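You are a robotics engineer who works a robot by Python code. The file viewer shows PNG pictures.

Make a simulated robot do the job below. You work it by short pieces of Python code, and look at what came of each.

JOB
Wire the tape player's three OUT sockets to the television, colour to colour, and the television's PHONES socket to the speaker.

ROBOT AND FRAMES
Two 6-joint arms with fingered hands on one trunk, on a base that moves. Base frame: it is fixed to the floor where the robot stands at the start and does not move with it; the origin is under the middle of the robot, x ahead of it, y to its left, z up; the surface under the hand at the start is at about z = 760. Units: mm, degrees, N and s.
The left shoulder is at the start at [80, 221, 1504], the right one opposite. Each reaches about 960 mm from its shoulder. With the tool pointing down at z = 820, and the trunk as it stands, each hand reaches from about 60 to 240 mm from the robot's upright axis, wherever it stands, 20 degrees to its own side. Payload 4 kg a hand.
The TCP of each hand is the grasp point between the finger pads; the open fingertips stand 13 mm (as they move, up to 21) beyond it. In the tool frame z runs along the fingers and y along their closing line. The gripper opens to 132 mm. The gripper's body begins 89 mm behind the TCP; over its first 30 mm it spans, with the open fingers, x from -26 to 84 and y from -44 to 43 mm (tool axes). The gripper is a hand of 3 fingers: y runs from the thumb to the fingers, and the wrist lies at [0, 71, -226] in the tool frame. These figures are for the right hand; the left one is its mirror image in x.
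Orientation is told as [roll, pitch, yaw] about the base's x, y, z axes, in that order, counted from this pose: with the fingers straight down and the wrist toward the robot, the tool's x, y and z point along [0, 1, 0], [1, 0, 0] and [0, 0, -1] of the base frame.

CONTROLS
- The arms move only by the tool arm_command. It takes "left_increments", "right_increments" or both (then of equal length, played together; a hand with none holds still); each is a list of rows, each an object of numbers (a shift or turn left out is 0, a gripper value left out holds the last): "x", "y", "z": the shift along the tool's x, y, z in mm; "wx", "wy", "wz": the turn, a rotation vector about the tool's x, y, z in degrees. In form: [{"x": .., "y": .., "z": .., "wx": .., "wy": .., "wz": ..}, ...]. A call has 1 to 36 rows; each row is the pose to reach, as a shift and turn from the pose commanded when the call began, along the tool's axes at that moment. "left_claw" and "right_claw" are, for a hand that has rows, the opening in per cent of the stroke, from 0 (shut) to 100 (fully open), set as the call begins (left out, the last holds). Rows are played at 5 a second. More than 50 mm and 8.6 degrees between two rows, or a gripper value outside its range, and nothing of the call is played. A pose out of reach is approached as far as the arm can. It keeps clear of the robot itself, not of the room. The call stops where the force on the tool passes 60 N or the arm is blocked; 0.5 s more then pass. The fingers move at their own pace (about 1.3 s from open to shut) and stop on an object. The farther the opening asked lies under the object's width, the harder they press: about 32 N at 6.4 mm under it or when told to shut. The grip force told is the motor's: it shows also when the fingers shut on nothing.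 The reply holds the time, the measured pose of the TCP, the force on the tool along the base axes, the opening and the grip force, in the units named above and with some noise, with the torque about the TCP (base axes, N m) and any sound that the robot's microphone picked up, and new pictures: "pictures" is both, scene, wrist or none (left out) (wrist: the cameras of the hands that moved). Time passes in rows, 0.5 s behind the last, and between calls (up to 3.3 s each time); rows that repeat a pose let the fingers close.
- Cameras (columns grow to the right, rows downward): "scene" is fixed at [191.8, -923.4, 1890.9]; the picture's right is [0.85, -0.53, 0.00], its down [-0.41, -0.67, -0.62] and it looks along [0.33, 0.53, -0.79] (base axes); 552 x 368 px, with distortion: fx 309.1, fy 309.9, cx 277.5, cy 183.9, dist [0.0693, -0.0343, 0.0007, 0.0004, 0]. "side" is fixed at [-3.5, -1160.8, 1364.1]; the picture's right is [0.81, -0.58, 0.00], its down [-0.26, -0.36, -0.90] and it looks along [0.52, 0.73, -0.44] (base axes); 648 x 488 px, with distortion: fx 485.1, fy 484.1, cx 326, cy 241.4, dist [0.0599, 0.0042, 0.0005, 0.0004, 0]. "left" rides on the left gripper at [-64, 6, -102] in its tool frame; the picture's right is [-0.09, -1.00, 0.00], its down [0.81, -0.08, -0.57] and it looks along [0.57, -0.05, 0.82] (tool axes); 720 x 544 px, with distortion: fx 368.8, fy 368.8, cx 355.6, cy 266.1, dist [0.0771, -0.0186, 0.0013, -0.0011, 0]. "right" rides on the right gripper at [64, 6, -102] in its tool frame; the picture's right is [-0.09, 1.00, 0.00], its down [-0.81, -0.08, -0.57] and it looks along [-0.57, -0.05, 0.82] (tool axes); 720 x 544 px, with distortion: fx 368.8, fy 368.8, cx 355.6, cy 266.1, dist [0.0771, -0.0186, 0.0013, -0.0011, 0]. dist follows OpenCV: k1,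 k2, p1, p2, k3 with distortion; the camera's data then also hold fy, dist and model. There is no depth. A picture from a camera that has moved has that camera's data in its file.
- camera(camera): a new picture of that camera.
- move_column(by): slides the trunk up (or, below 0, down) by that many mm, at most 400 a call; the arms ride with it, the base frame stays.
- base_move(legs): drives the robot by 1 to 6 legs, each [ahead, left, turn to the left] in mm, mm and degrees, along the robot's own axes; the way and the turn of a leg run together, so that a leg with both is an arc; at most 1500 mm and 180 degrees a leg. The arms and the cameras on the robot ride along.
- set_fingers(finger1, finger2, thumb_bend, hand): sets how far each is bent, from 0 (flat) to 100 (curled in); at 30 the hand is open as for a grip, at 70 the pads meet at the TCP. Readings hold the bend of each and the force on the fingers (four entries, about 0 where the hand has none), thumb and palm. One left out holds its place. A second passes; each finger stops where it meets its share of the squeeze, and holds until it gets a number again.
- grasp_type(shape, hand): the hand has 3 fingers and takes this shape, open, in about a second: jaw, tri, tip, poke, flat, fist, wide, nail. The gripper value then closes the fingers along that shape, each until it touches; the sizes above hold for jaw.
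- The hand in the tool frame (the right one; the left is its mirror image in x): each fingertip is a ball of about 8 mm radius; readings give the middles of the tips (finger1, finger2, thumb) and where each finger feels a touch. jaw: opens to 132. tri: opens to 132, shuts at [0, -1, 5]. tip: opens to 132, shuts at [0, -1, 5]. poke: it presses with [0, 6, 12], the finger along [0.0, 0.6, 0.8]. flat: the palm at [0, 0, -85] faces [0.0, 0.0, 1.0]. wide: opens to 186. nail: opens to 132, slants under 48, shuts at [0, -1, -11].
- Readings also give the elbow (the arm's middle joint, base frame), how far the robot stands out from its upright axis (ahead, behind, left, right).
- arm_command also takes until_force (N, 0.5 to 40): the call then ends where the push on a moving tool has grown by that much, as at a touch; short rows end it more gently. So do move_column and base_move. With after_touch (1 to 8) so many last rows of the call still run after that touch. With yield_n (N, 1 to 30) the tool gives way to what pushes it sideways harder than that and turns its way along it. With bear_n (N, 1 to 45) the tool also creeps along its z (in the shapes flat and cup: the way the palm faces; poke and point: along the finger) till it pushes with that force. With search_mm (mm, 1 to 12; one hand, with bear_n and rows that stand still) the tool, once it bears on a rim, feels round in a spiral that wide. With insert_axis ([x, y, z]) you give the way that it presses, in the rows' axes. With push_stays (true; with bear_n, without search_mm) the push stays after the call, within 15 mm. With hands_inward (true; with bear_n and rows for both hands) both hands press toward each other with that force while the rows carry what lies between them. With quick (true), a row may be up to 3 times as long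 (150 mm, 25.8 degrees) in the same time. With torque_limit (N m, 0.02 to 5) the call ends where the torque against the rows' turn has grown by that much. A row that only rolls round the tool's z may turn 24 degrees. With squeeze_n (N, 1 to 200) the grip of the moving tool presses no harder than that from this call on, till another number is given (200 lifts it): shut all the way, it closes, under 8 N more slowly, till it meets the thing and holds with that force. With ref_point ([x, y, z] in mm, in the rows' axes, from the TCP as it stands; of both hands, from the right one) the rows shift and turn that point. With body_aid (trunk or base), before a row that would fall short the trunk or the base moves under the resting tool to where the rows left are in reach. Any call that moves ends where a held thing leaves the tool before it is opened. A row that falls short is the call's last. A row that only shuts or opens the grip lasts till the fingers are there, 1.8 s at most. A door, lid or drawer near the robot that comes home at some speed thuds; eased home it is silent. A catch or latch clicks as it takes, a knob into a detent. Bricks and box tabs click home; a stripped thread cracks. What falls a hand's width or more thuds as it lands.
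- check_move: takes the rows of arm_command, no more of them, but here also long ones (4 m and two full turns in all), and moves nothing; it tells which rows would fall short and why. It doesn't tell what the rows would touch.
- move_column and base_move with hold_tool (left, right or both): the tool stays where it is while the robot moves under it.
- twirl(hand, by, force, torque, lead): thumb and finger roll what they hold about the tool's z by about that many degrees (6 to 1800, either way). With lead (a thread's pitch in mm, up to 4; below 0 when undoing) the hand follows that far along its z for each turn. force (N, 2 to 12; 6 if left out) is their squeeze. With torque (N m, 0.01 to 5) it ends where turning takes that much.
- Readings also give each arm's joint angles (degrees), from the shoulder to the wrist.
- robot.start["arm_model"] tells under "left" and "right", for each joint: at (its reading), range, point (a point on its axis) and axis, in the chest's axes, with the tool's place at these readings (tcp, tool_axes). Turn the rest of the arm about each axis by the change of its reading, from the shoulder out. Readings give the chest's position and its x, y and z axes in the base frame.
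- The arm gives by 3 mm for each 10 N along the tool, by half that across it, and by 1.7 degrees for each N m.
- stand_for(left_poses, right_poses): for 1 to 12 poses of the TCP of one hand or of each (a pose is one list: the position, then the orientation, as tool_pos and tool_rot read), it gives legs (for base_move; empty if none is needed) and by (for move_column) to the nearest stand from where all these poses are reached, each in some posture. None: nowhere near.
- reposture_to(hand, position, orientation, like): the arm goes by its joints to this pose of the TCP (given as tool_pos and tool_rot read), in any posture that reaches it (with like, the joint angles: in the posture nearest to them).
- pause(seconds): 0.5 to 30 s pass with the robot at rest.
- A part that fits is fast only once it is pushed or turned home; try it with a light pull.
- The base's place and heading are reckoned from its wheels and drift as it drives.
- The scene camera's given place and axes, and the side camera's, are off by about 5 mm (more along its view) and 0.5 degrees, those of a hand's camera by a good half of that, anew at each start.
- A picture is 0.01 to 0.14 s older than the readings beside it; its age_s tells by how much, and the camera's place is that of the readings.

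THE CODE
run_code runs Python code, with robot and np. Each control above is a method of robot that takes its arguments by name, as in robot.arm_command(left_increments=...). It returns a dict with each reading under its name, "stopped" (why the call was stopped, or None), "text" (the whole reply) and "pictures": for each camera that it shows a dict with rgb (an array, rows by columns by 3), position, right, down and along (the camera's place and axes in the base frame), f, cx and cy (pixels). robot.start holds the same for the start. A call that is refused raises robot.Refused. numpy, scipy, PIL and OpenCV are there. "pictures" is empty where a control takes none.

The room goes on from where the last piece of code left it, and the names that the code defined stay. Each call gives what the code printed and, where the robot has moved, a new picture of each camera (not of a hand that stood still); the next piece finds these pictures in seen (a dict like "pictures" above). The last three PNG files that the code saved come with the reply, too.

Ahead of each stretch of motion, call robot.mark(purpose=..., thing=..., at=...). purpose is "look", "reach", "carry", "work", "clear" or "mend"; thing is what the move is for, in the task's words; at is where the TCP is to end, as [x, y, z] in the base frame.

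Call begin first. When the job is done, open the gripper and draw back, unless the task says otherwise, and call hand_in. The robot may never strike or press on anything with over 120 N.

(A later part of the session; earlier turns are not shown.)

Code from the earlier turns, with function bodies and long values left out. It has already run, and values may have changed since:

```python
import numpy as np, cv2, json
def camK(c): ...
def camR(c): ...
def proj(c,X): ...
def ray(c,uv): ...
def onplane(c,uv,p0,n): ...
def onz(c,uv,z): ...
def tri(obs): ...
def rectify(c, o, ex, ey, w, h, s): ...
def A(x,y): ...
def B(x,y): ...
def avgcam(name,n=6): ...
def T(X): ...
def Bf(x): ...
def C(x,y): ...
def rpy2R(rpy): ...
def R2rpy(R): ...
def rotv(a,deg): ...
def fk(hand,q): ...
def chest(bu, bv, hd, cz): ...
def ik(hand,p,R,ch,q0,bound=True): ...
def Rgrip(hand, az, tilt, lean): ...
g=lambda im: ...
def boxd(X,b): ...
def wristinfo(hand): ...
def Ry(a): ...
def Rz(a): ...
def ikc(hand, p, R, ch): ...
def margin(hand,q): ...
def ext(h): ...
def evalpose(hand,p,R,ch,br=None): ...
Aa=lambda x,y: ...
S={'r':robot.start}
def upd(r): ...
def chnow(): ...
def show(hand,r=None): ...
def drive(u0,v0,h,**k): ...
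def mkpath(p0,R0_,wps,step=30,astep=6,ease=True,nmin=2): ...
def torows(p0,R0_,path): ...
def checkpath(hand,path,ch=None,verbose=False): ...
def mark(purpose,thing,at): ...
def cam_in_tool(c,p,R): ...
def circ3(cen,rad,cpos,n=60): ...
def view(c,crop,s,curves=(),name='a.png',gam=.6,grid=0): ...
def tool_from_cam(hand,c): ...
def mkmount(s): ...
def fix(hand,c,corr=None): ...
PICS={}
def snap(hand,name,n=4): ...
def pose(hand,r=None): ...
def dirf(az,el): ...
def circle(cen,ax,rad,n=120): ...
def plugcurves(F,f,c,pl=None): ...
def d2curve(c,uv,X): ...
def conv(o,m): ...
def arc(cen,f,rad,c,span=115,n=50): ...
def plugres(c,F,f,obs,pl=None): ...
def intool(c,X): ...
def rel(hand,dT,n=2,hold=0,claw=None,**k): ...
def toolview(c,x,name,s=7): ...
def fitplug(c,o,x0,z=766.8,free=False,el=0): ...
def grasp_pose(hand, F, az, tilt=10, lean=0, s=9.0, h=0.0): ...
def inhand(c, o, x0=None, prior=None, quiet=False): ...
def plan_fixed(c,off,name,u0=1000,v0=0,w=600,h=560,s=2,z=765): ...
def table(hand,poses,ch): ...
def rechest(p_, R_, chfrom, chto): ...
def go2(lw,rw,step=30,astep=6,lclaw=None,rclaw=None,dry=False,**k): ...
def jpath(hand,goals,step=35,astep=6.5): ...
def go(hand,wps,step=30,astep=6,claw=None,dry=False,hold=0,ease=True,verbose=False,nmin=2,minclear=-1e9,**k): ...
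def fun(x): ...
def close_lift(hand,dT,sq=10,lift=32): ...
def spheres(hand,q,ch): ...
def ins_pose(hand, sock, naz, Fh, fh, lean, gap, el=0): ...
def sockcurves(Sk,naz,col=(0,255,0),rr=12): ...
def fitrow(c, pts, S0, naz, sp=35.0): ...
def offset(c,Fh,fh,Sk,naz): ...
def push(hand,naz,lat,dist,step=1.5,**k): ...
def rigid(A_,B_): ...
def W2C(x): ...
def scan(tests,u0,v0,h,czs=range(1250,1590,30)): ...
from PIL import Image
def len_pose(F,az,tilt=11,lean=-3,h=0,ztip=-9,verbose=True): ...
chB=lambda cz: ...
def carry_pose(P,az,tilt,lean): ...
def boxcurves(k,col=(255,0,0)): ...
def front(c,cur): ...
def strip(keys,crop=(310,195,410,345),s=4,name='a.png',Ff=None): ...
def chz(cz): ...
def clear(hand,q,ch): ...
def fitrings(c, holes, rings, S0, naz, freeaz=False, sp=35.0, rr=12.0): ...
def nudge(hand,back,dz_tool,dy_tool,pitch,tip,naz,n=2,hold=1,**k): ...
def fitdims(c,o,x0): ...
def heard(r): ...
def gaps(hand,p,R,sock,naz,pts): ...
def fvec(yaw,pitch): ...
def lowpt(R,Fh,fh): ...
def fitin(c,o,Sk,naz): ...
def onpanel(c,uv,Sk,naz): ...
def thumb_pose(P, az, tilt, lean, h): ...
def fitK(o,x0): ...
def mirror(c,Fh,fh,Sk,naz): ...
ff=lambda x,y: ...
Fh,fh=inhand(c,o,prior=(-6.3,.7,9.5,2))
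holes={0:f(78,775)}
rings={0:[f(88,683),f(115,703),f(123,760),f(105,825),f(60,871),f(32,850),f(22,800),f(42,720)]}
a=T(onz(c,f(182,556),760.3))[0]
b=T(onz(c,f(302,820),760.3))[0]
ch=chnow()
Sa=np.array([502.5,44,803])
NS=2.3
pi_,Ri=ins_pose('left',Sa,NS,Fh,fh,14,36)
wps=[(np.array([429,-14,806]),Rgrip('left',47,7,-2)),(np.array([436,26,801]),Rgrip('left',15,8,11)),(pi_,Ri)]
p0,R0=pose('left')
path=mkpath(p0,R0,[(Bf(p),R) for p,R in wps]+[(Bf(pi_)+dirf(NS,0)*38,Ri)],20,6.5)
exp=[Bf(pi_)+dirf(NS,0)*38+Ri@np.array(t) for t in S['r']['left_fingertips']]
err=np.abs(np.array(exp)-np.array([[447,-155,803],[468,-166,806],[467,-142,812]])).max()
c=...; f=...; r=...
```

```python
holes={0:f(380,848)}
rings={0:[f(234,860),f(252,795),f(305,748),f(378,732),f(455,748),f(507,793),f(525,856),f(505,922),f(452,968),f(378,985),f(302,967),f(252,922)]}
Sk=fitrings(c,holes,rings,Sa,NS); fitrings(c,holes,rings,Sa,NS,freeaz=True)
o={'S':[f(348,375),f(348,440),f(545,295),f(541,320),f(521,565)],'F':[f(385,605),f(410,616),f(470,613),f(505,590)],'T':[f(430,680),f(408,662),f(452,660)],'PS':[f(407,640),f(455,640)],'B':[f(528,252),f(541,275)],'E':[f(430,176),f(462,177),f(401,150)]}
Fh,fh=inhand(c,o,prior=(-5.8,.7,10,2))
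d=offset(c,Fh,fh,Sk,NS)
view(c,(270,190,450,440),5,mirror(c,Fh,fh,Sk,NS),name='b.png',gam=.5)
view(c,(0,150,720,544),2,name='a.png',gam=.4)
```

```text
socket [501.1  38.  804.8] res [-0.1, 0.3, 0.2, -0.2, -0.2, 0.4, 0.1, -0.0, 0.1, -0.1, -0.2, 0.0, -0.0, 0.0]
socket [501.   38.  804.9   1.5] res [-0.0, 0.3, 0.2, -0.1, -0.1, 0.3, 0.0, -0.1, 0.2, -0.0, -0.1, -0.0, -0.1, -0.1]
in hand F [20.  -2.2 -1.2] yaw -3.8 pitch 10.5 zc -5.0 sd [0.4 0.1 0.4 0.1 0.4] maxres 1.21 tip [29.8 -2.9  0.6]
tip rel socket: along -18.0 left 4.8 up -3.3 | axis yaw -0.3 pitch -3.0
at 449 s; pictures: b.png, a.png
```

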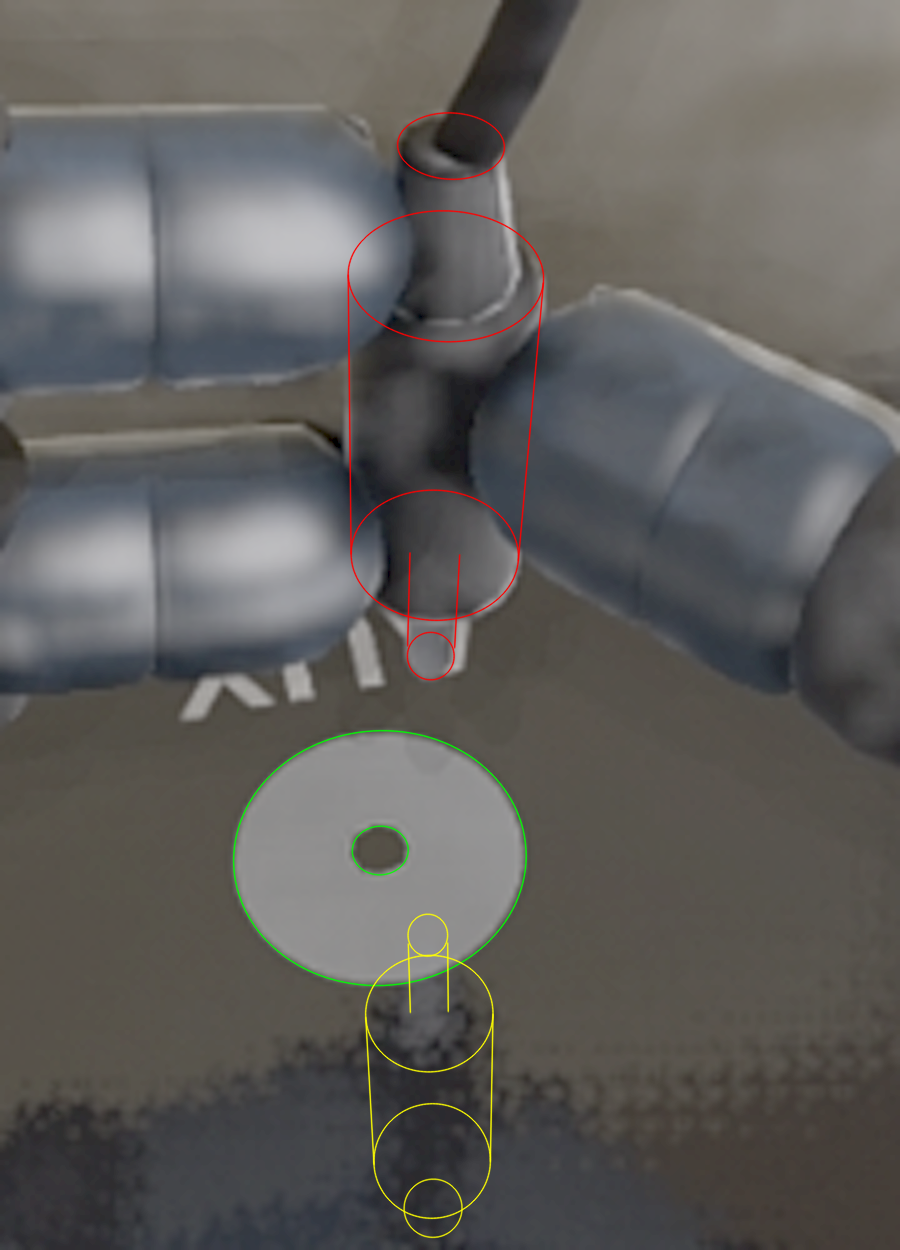

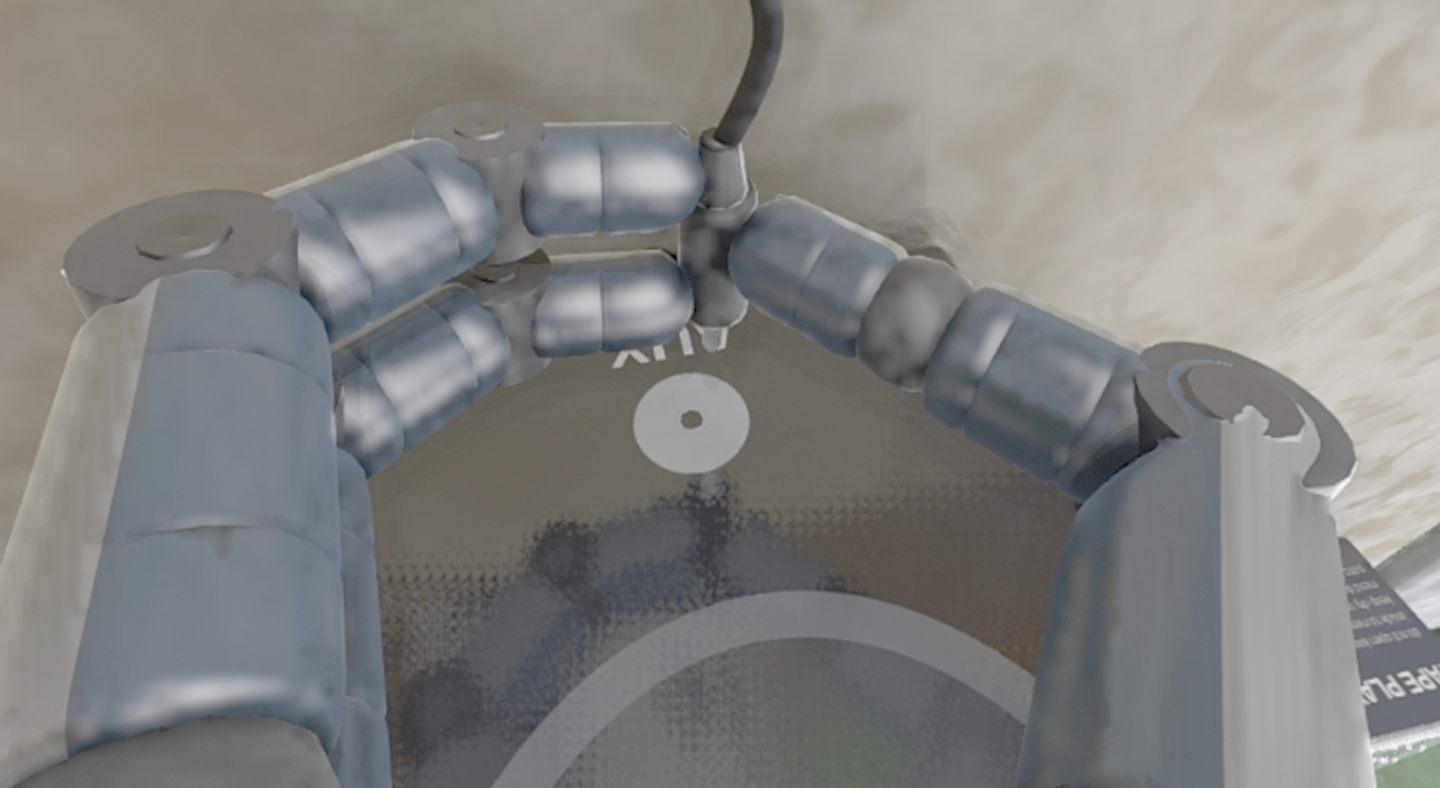

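```python
Sa=Sk; NS=2.0
pi_,Ri=ins_pose('left',Sa,NS,Fh,fh,14,18.4); print(pi_)
r=go('left',[(pi_,Ri)],step=6,astep=2,hold=1); print(heard(r))
c=snap('left','k19',8); f=view(c,(300,260,410,400),8,gam=.5)
strip(['k18','k19'],crop=(310,195,410,345),s=4,name='c.png',Ff=(Fh,fh))
```

```text
[463.2  36.9 799.8]
path n 5 margin 35.2 Dmax 611 clear (16.8, 'spk', 'dip') maxdq 0.8 end q [ 20.2 -17.8   0.   76.2 -55.1 -79.4 -47.1]
t 450.5 stop: None | T pos [461.5  37.8 797.7] F(T) [ 0.   0.7 -0.1] M [0.02, -0.02, 0.0] open 5.8 grip 9.7
   q [20.8, -18.2, 0.0, 76.3, -55.2, -78.7, -47.4] tips [[-12.0, 10.1, -11.1], [11.8, 10.2, -10.3], [0.0, -11.7, -12.6]] ff [4.6, 3.2, 0.0, 0.0, 7.5, 0.0] bend [74.0, 74.0, 55.0]
   > left_touch: [[-8.3, 4.2, -6.8], [8.5, 4.0, -5.4], [-0.1, -6.4, -9.6]]
   > left joints allow a turn about the tool's z of: [40.0, -240.0]
[]
at 450 s; pictures: scene, left, side, a.png, c.png
```

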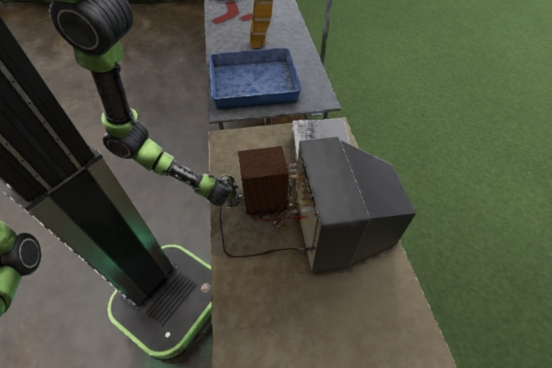

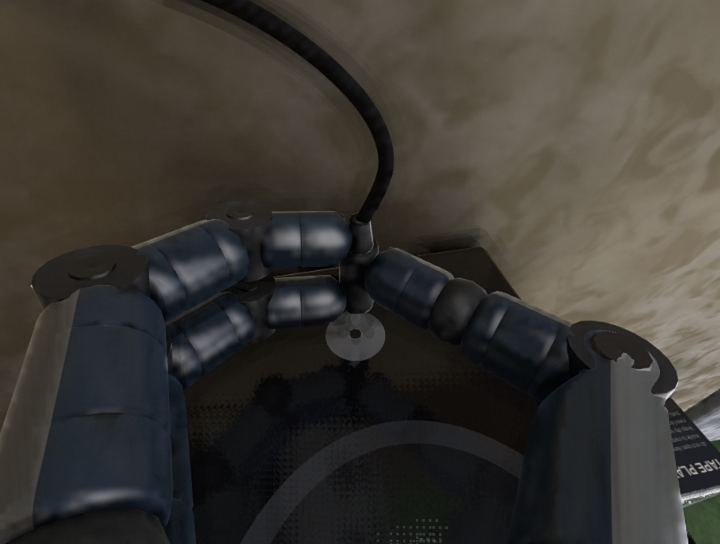

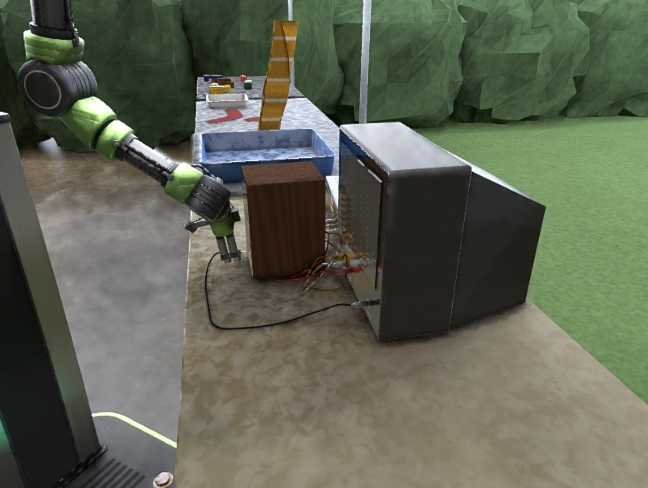

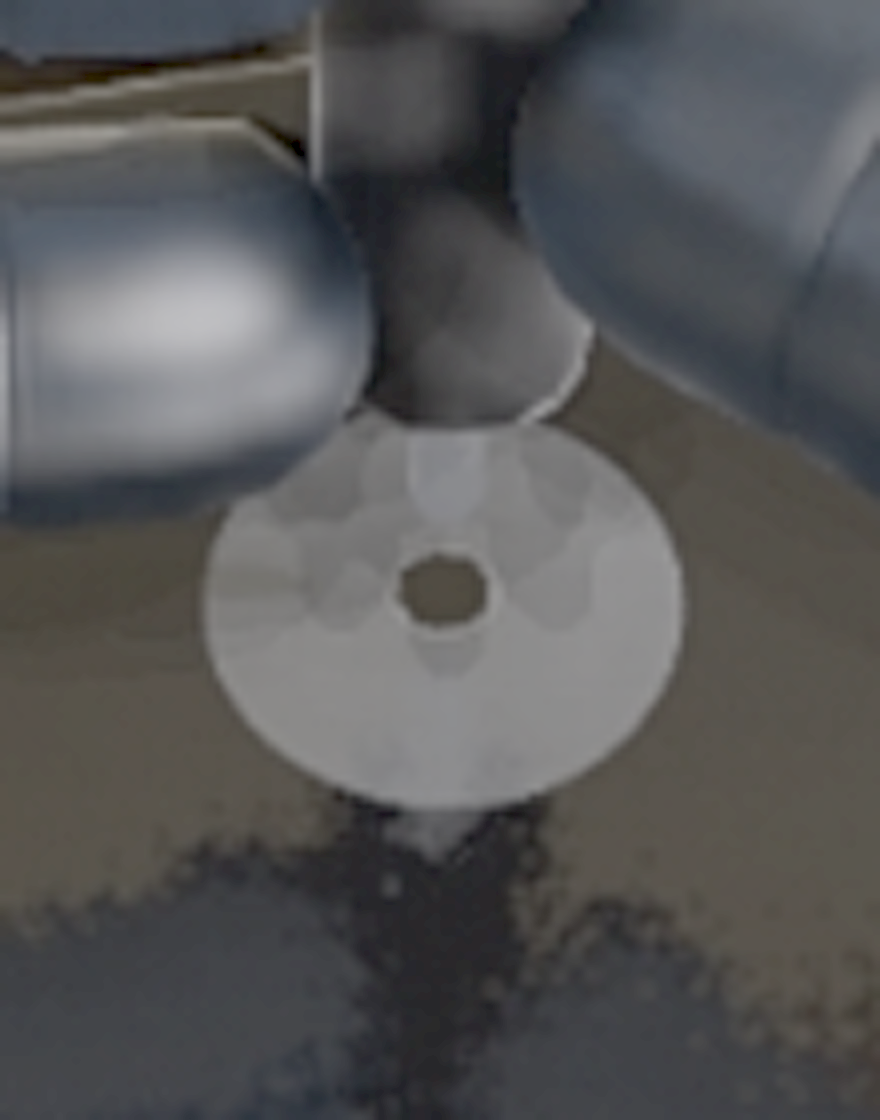

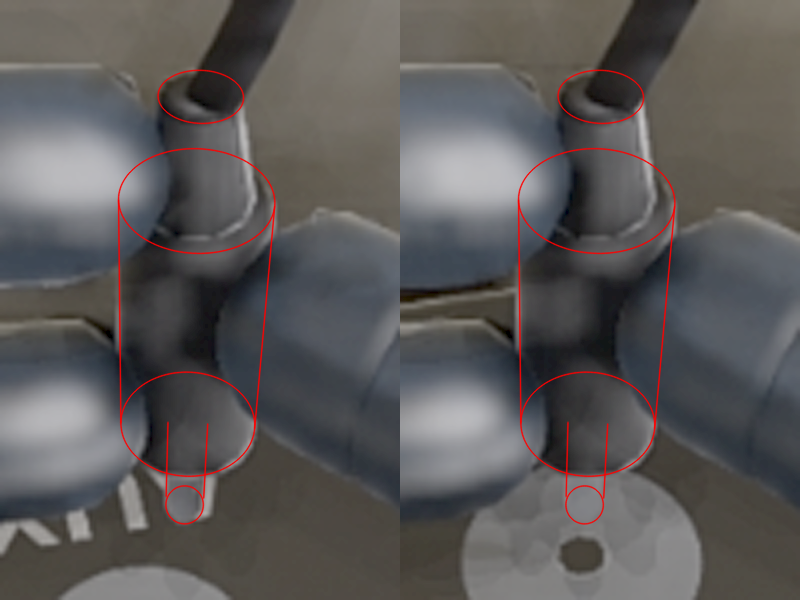

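```python
holes={0:f(443,591)}
rings={0:[f(203,608),f(215,535),f(240,500),f(228,690),f(298,768),f(375,802),f(445,810),f(525,798),f(600,762),f(663,688),f(685,605),f(668,530),f(620,468),f(560,430)]}
Sk=fitrings(c,holes,rings,Sa,NS)
d=offset(c,Fh,fh,Sk,NS)
view(c,(300,260,410,400),8,mirror(c,Fh,fh,Sk,NS),name='b.png',gam=.5)
Sa=Sk
sd0=avgcam('side',6)
if abs(d[1])<1.5 and abs(d[2])<3.5:
    mark('work','black plug into the speaker socket',T(c['tool'][0])+np.array([19,1,1]))
    r=push('left',NS,(-d[1],-d[2]-0.35),20,step=1.3,until_force=3.5)
    print(heard(r))
    c=snap('left','k20',8); f=view(c,(300,190,420,380),6,mirror(c,Fh,fh,Sk,NS)[:8],gam=.45); offset(c,Fh,fh,Sk,NS)
```

```text
socket [502.5  37.  804.5] res [0.1, 0.3, 0.0, -0.2, 0.4, 0.3, -0.2, -0.2, -0.1, 0.0, 0.0, 0.3, -0.0, -0.2, -0.1, 0.1]
tip rel socket: along -6.2 left 0.2 up -0.4 | axis yaw -0.2 pitch -0.2
t 453.4 stop: stopped in row 12 (left hand): the force on the tool changed by as much as was asked; the commanded pose now lies on the row's line, as far along as the tool got | T pos [472.6  37.9 798.4] F(T) [-1.2  0.3  0.3] M [-0.02, 0.0, 0.01] open 5.9 grip 9.9
   q [22.1, -16.8, 0.0, 75.2, -55.8, -77.9, -48.3] tips [[-12.0, 10.1, -11.1], [11.8, 10.2, -10.3], [0.0, -11.7, -12.6]] ff [4.9, 3.7, 0.0, 0.0, 7.7, 0.0] bend [74.0, 74.0, 55.0]
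   > left_touch: [[-8.4, 4.6, -8.2], [7.9, 4.1, -6.1], [0.2, -6.1, -10.1]]
   > left joints allow a turn about the tool's z of: [60.0, -240.0]
   > stopped in row 12 (left hand): the force on the tool changed by as much as was asked; the commanded pose now lies on the row's line, as far along as the tool got
[]
tip rel socket: along 4.2 left 2.2 up -0.7 | axis yaw -0.1 pitch 0.0
at 453 s; pictures: scene, left, side, b.png, a.png
```

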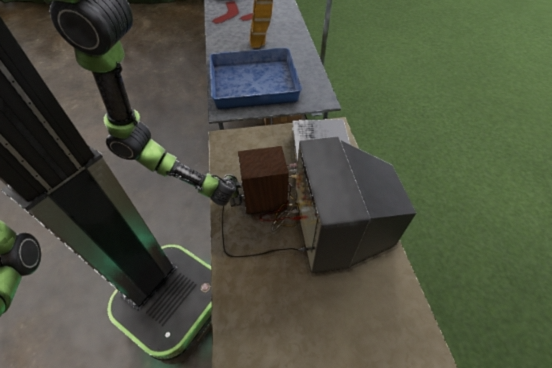

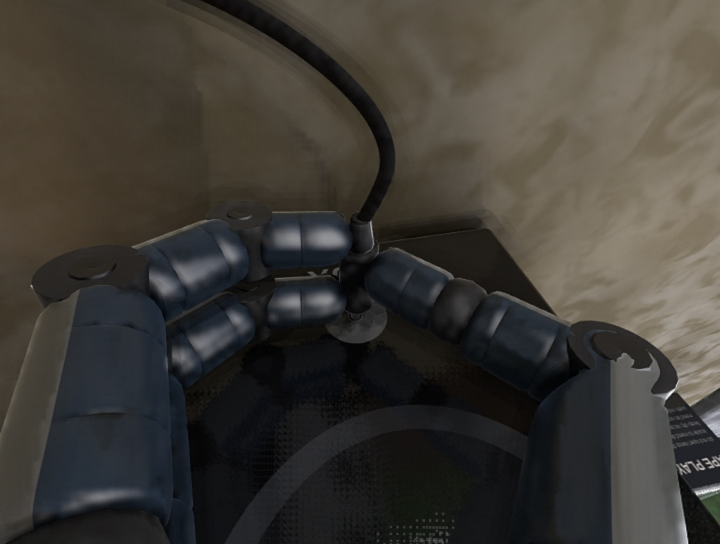

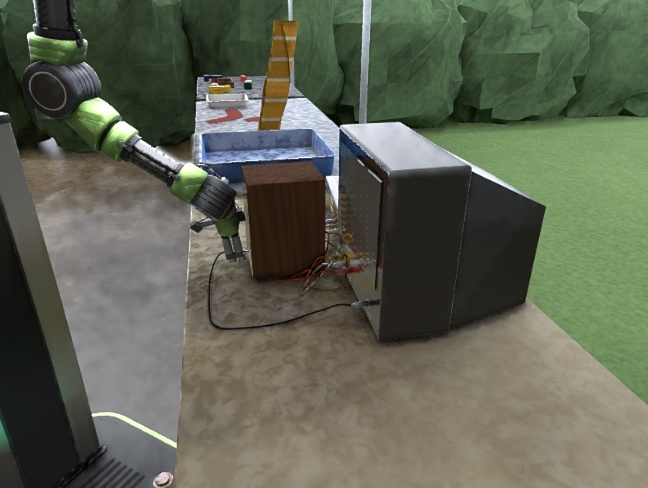

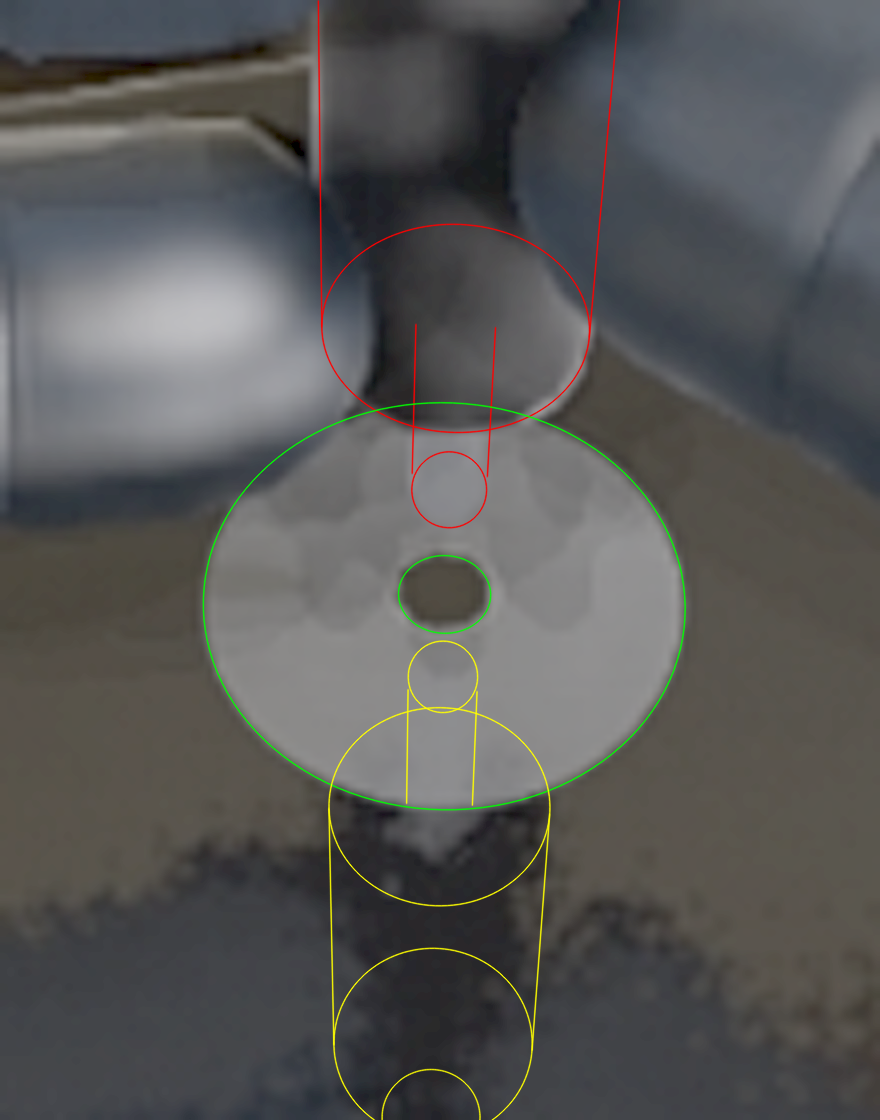

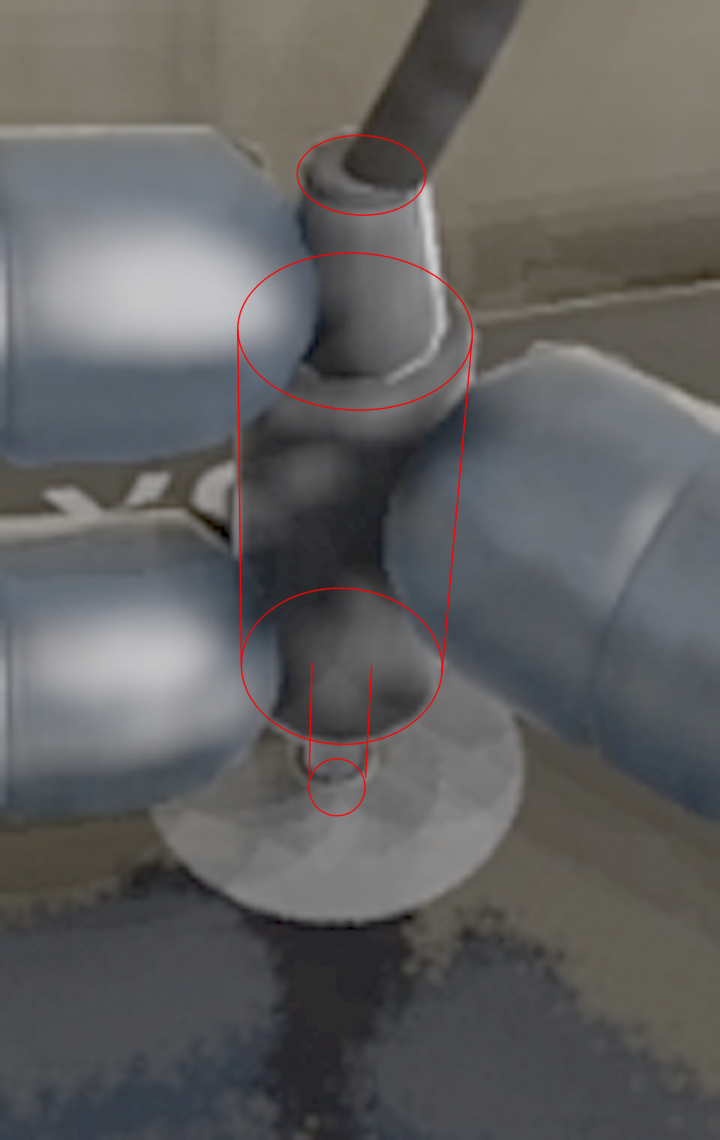

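```python
r=push('left',NS,(-0.15,0.0),20,step=1.3,until_force=14,squeeze_n=14)
print(heard(r))
c=snap('left','k21',6); strip(['k20','k21','k11'],crop=(290,190,430,380),s=3,name='c.png'); offset(c,Fh,fh,Sk,NS)
sd1=avgcam('side',6)
A_=sd0['rgb'][150:300,230:350].astype(float); B_=sd1['rgb'][150:300,230:350].astype(float)
Image.fromarray(np.concatenate([A_,B_,np.clip(128+3*(B_-A_),0,255)],1).astype(np.uint8)).resize((1440,600),Image.BICUBIC).save('a.png')
```

```text
t 457.4 stop: stopped in row 16 (left hand): the force on the tool changed by as much as was asked; the commanded pose now lies on the row's line, as far along as the tool got | T pos [483.4  39.1 798.9] F(T) [-4.9  0.2  1.7] M [-0.05, -0.03, -0.02] open 5.6 grip 14.1
   q [22.8, -15.2, 0.0, 73.9, -56.0, -77.9, -49.2] tips [[-12.0, 10.1, -11.1], [11.8, 10.2, -10.3], [0.5, -11.8, -13.4]] ff [7.3, 6.4, 0.0, 0.0, 14.3, 0.1] bend [74.0, 74.0, 56.0]
   > left_touch: [[-8.4, 5.0, -6.8], [8.4, 3.4, -5.4], [-0.5, -6.1, -10.1]]
   > left joints allow a turn about the tool's z of: [80.0, -250.0]
   > heard: snap
   > stopped in row 16 (left hand): the force on the tool changed by as much as was asked; the commanded pose now lies on the row's line, as far along as the tool got
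['heard: snap']
tip rel socket: along 14.3 left 0.1 up -1.9 | axis yaw -0.0 pitch -0.5
at 457 s; pictures: scene, left, side, c.png, a.png
```

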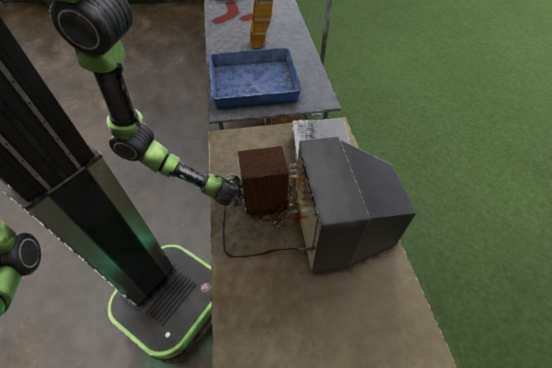

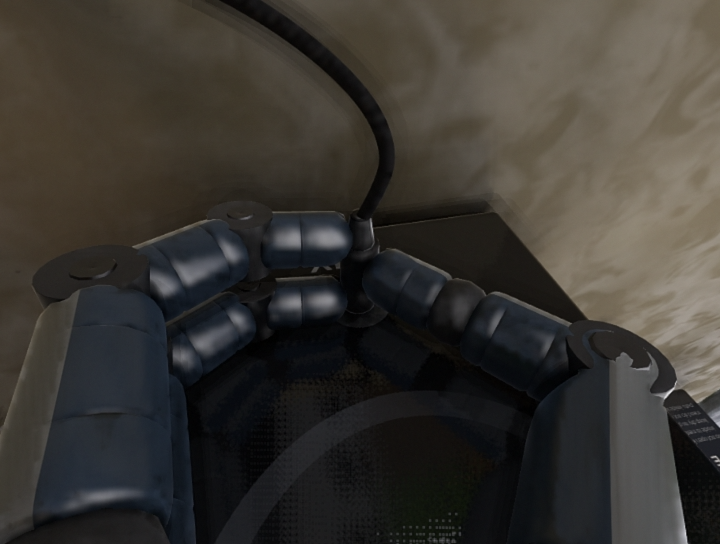

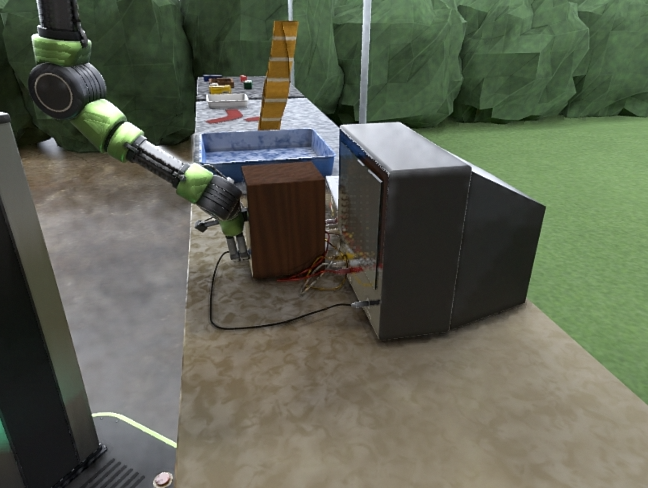

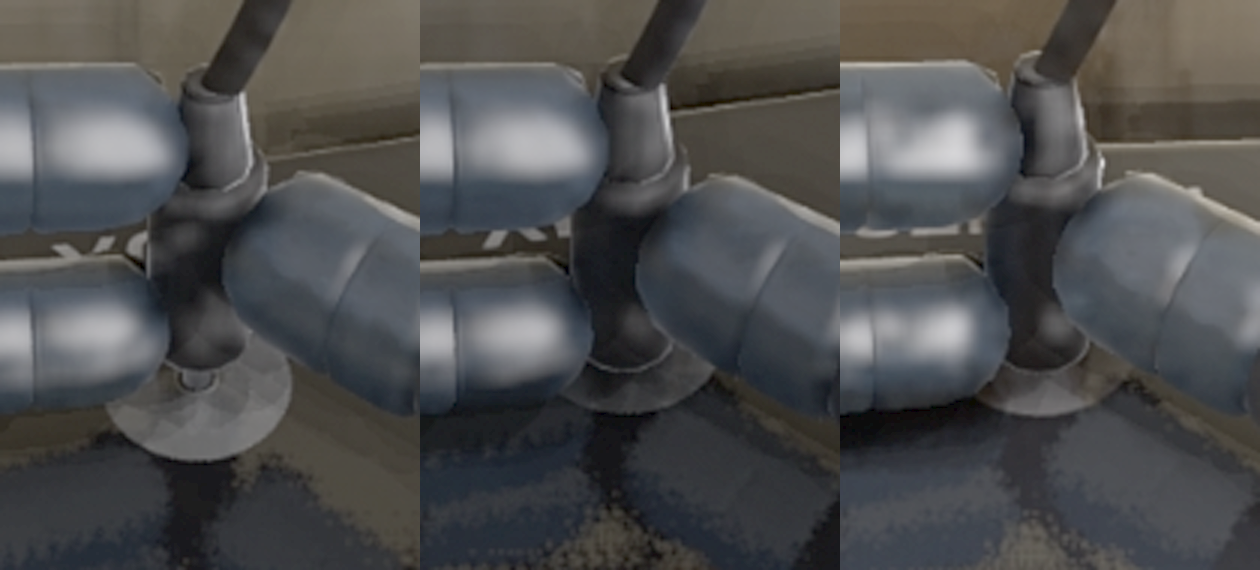

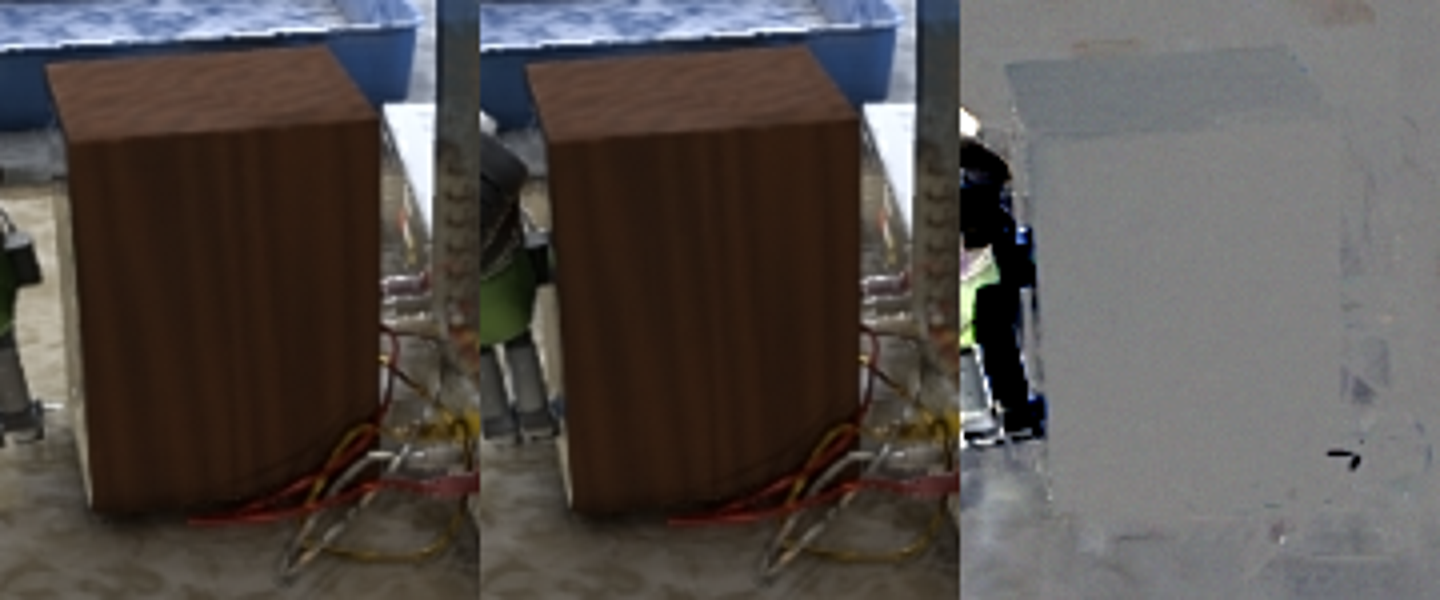

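```python
nS=T(dirf(NS,0))
r=rel('left',-nS*4.6,n=3,hold=3)
print(heard(r), T(r['left_mean force']))
c=snap('left','k22',6); strip(['k21','k22'],crop=(310,250,410,350),s=6,name='c.png')
p0,R0=pose('left'); pT=T(p0); zt=T(R0[:,2])
wend=[(pT-zt*20-nS*9,R0),(np.array([452,5,858]),Rgrip('left',6,12,16)),(np.array([440,-90,905]),Rgrip('left',10,16,10)),(np.array([445,-190,935]),Rgrip('left',12,20,0))]
go('left',wend,step=26,astep=6,dry=True,verbose=True)
path=mkpath(p0,R0,[(Bf(p),R) for p,R in wend],26,6)
print(robot.check_move(left_increments=torows(p0,R0,path))['text'])
```

```text
t 458.6 stop: None | T pos [483.   36.8 798.7] F(T) [3.8 3.  0.9] M [-0.04, 0.01, 0.01] open 5.5 grip 13.9
   q [22.2, -15.6, 0.0, 74.3, -56.0, -78.0, -48.3] tips [[-12.0, 10.1, -11.1], [12.2, 9.4, -11.9], [0.5, -11.8, -13.4]] ff [5.8, 5.3, 0.0, 0.1, 13.6, 0.1] bend [74.0, 74.0, 56.0]
   > left_mean force: [3.85, 0.86, 1.03]
   > left_touch: [[-8.3, 4.0, -5.2], [7.3, 4.7, -3.7], [0.1, -5.9, -9.1]]
   > right_mean force: [0.13, -0.08, -0.13]
   > left joints allow a turn about the tool's z of: [80.0, -240.0]
[] [3.2 2.3 1. ]
0 [474.7  32.8 810.2] [ 19.8 -17.1   0.   77.7 -54.8 -81.  -48.7] 606 (5.3, 'spk', 'dip')
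1 [463.   25.9 830.3] [ 16.2 -19.4   0.   83.1 -52.9 -86.9 -47.8] 587 (15.7, 'spk', 'dip')
2 [455.1  12.2 850.3] [ 11.  -20.    0.   86.8 -50.3 -95.3 -44.5] 573 (21.2, 'spk', 'dip')
3 [448.8  -3.6 865.3] [   6.5  -20.5    0.    90.   -47.8 -101.1  -41.7] 561 (28.4, 'spk', 'dip')
4 [444.6 -23.6 877.6] [   2.   -20.8    0.    92.8  -45.2 -105.2  -39. ] 550 (41.6, 'spk', 'dip')
5 [442.  -46.6 888.3] [  -2.6  -20.3    0.    94.8  -42.5 -109.2  -35.8] 542 (54.7, 'spk', 'thumbdip')
6 [440.6 -70.7 897.7] [  -6.7  -19.2    0.    96.   -40.1 -112.8  -32.6] 537 (58.4, 'spk', 'thumbdip')
7 [439.9 -93.8 906.4] [ -10.1  -17.9    0.    96.9  -37.8 -115.7  -29.4] 533 (67.7, 'spk', 'thumbdip')
8 [ 439.8 -116.6  914.6] [ -13.   -17.     0.    98.1  -35.7 -117.3  -26.4] 528 (77.6, 'spk', 'thumbknuckle')
9 [ 440.6 -139.9  922. ] [ -15.6  -15.7    0.    98.9  -33.8 -118.5  -23.3] 524 (89.5, 'spk', 'thumbknuckle')
10 [ 442.2 -163.5  928.7] [ -17.9  -14.2    0.    99.1  -32.1 -119.3  -20.3] 523 (103.9, 'spk', 'thumbknuckle')
11 [ 444.  -181.5  933.1] [ -19.4  -12.8    0.    99.   -30.9 -119.7  -18.1] 524 (116.0, 'spk', 'thumbknuckle')
12 [ 445. -190.  935.] [ -20.   -12.2    0.    98.8  -30.4 -119.8  -17.1] 525 (121.9, 'spk', 'thumbknuckle')
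path n 13 margin -4.8 Dmax 606 clear (5.3, 'spk', 'dip') maxdq 8.4 end q [ -20.   -12.2    0.    98.8  -30.4 -119.8  -17.1]
left hand would fall short: row 9, 10, 11, 12, 13 (row 9: joint 5 at its end (1 is at the shoulder); short by 14.0 mm and 1.0 degrees; no clear posture reaches the last pose from here; it does with the base -71.0 mm ahead and -71.0 to the left; it does with the tool turned by [-12.0, -9.0, -4.0] degrees about the base axes; with body_aid the robot looks for a place from which the rows are in reach)
left fingertips at the last pose, as now bent (base frame): [[319.0, -353.0, 940.0], [341.0, -356.0, 949.0], [334.0, -334.0, 946.0]]
at 459 s; pictures: scene, side, c.png
```

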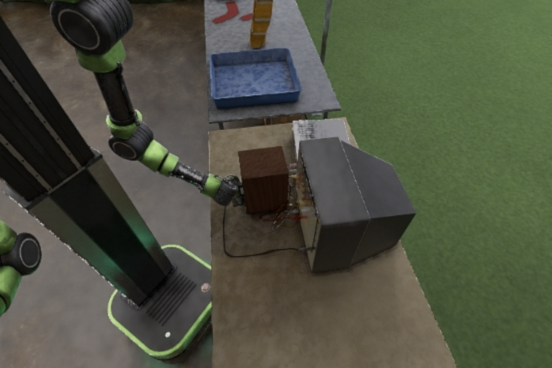

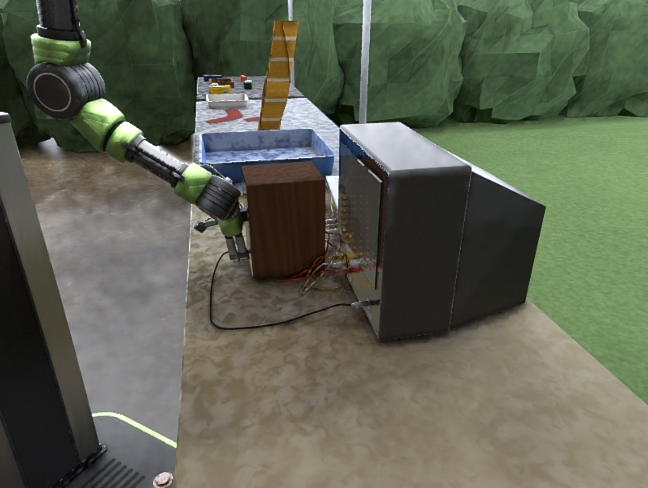

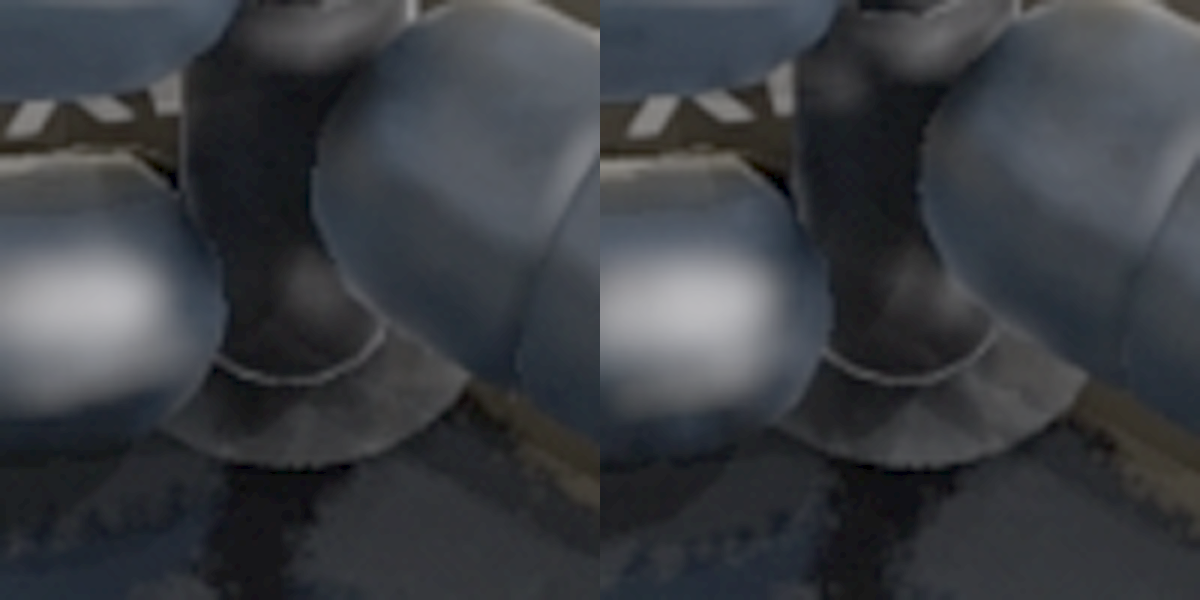

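```python
wA=[(pT-zt*20-nS*9,R0),(np.array([450,8,855]),Rgrip('left',0,12,16))]
wB=[(np.array([445,-90,895]),Rgrip('left',3,17,2)),(np.array([462,-205,925]),Rgrip('left',10,24,-14))]
path=mkpath(p0,R0,[(Bf(p),R) for p,R in wA+wB],26,6)
txt=robot.check_move(left_increments=torows(p0,R0,path))['text']; print(txt)
if txt.startswith('every row'):
    mark('clear','black plug at the speaker',wB[-1][0])
    r=rel('left',nS*1.8,n=1,hold=2,claw=17,squeeze_n=10)
    r=go('left',wA,step=18,astep=6); print(heard(r))
    c=snap('left','k23',6); view(c,(250,100,620,380),4,name='a.png',gam=.45)
```

```text
every row is in reach
left fingertips at the last pose, as now bent (base frame): [[329.0, -371.0, 931.0], [350.0, -372.0, 941.0], [344.0, -352.0, 933.0]]
t 459.7 stop: None | T pos [482.5  38.  796.3] F(T) [ 0.8 -0.9 -0.3] M [-0.01, -0.02, 0.01] open 22.3 grip 0.0
   q [22.4, -15.5, 0.0, 73.9, -56.0, -77.8, -48.3] tips [[-12.1, 17.6, -10.5], [11.9, 18.1, -11.5], [-0.1, -19.9, -11.9]] ff [0.0, 0.1, 0.0, 0.0, 0.1, 0.1] bend [69.0, 70.0, 48.0]
   > left_mean force: [0.27, 0.16, 1.16]
   > right_mean force: [-0.31, 0.15, 0.05]
   > left joints allow a turn about the tool's z of: [80.0, -240.0]
path n 7 margin 20.9 Dmax 614 clear (2.4, 'spk', 'dip') maxdq 3.6 end q [  8.5 -22.    0.   89.  -51.7 -94.1 -45.4]
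t 461.4 stop: None | T pos [451.8   9.8 856.1] F(T) [-0.2  0.2 -0.4] M [-0.03, -0.0, 0.01] open 21.9 grip 0.0
   q [9.1, -22.7, 0.0, 89.7, -51.7, -93.5, -45.6] tips [[-12.4, 19.0, -11.1], [12.3, 19.7, -10.4], [-0.1, -19.9, -11.9]] ff [0.0, 0.0, 0.0, 0.1, 0.1, 0.0] bend [69.0, 69.0, 48.0]
   > left joints allow a turn about the tool's z of: [70.0, -150.0]
[]
at 461 s; pictures: scene, left, side, a.png
```

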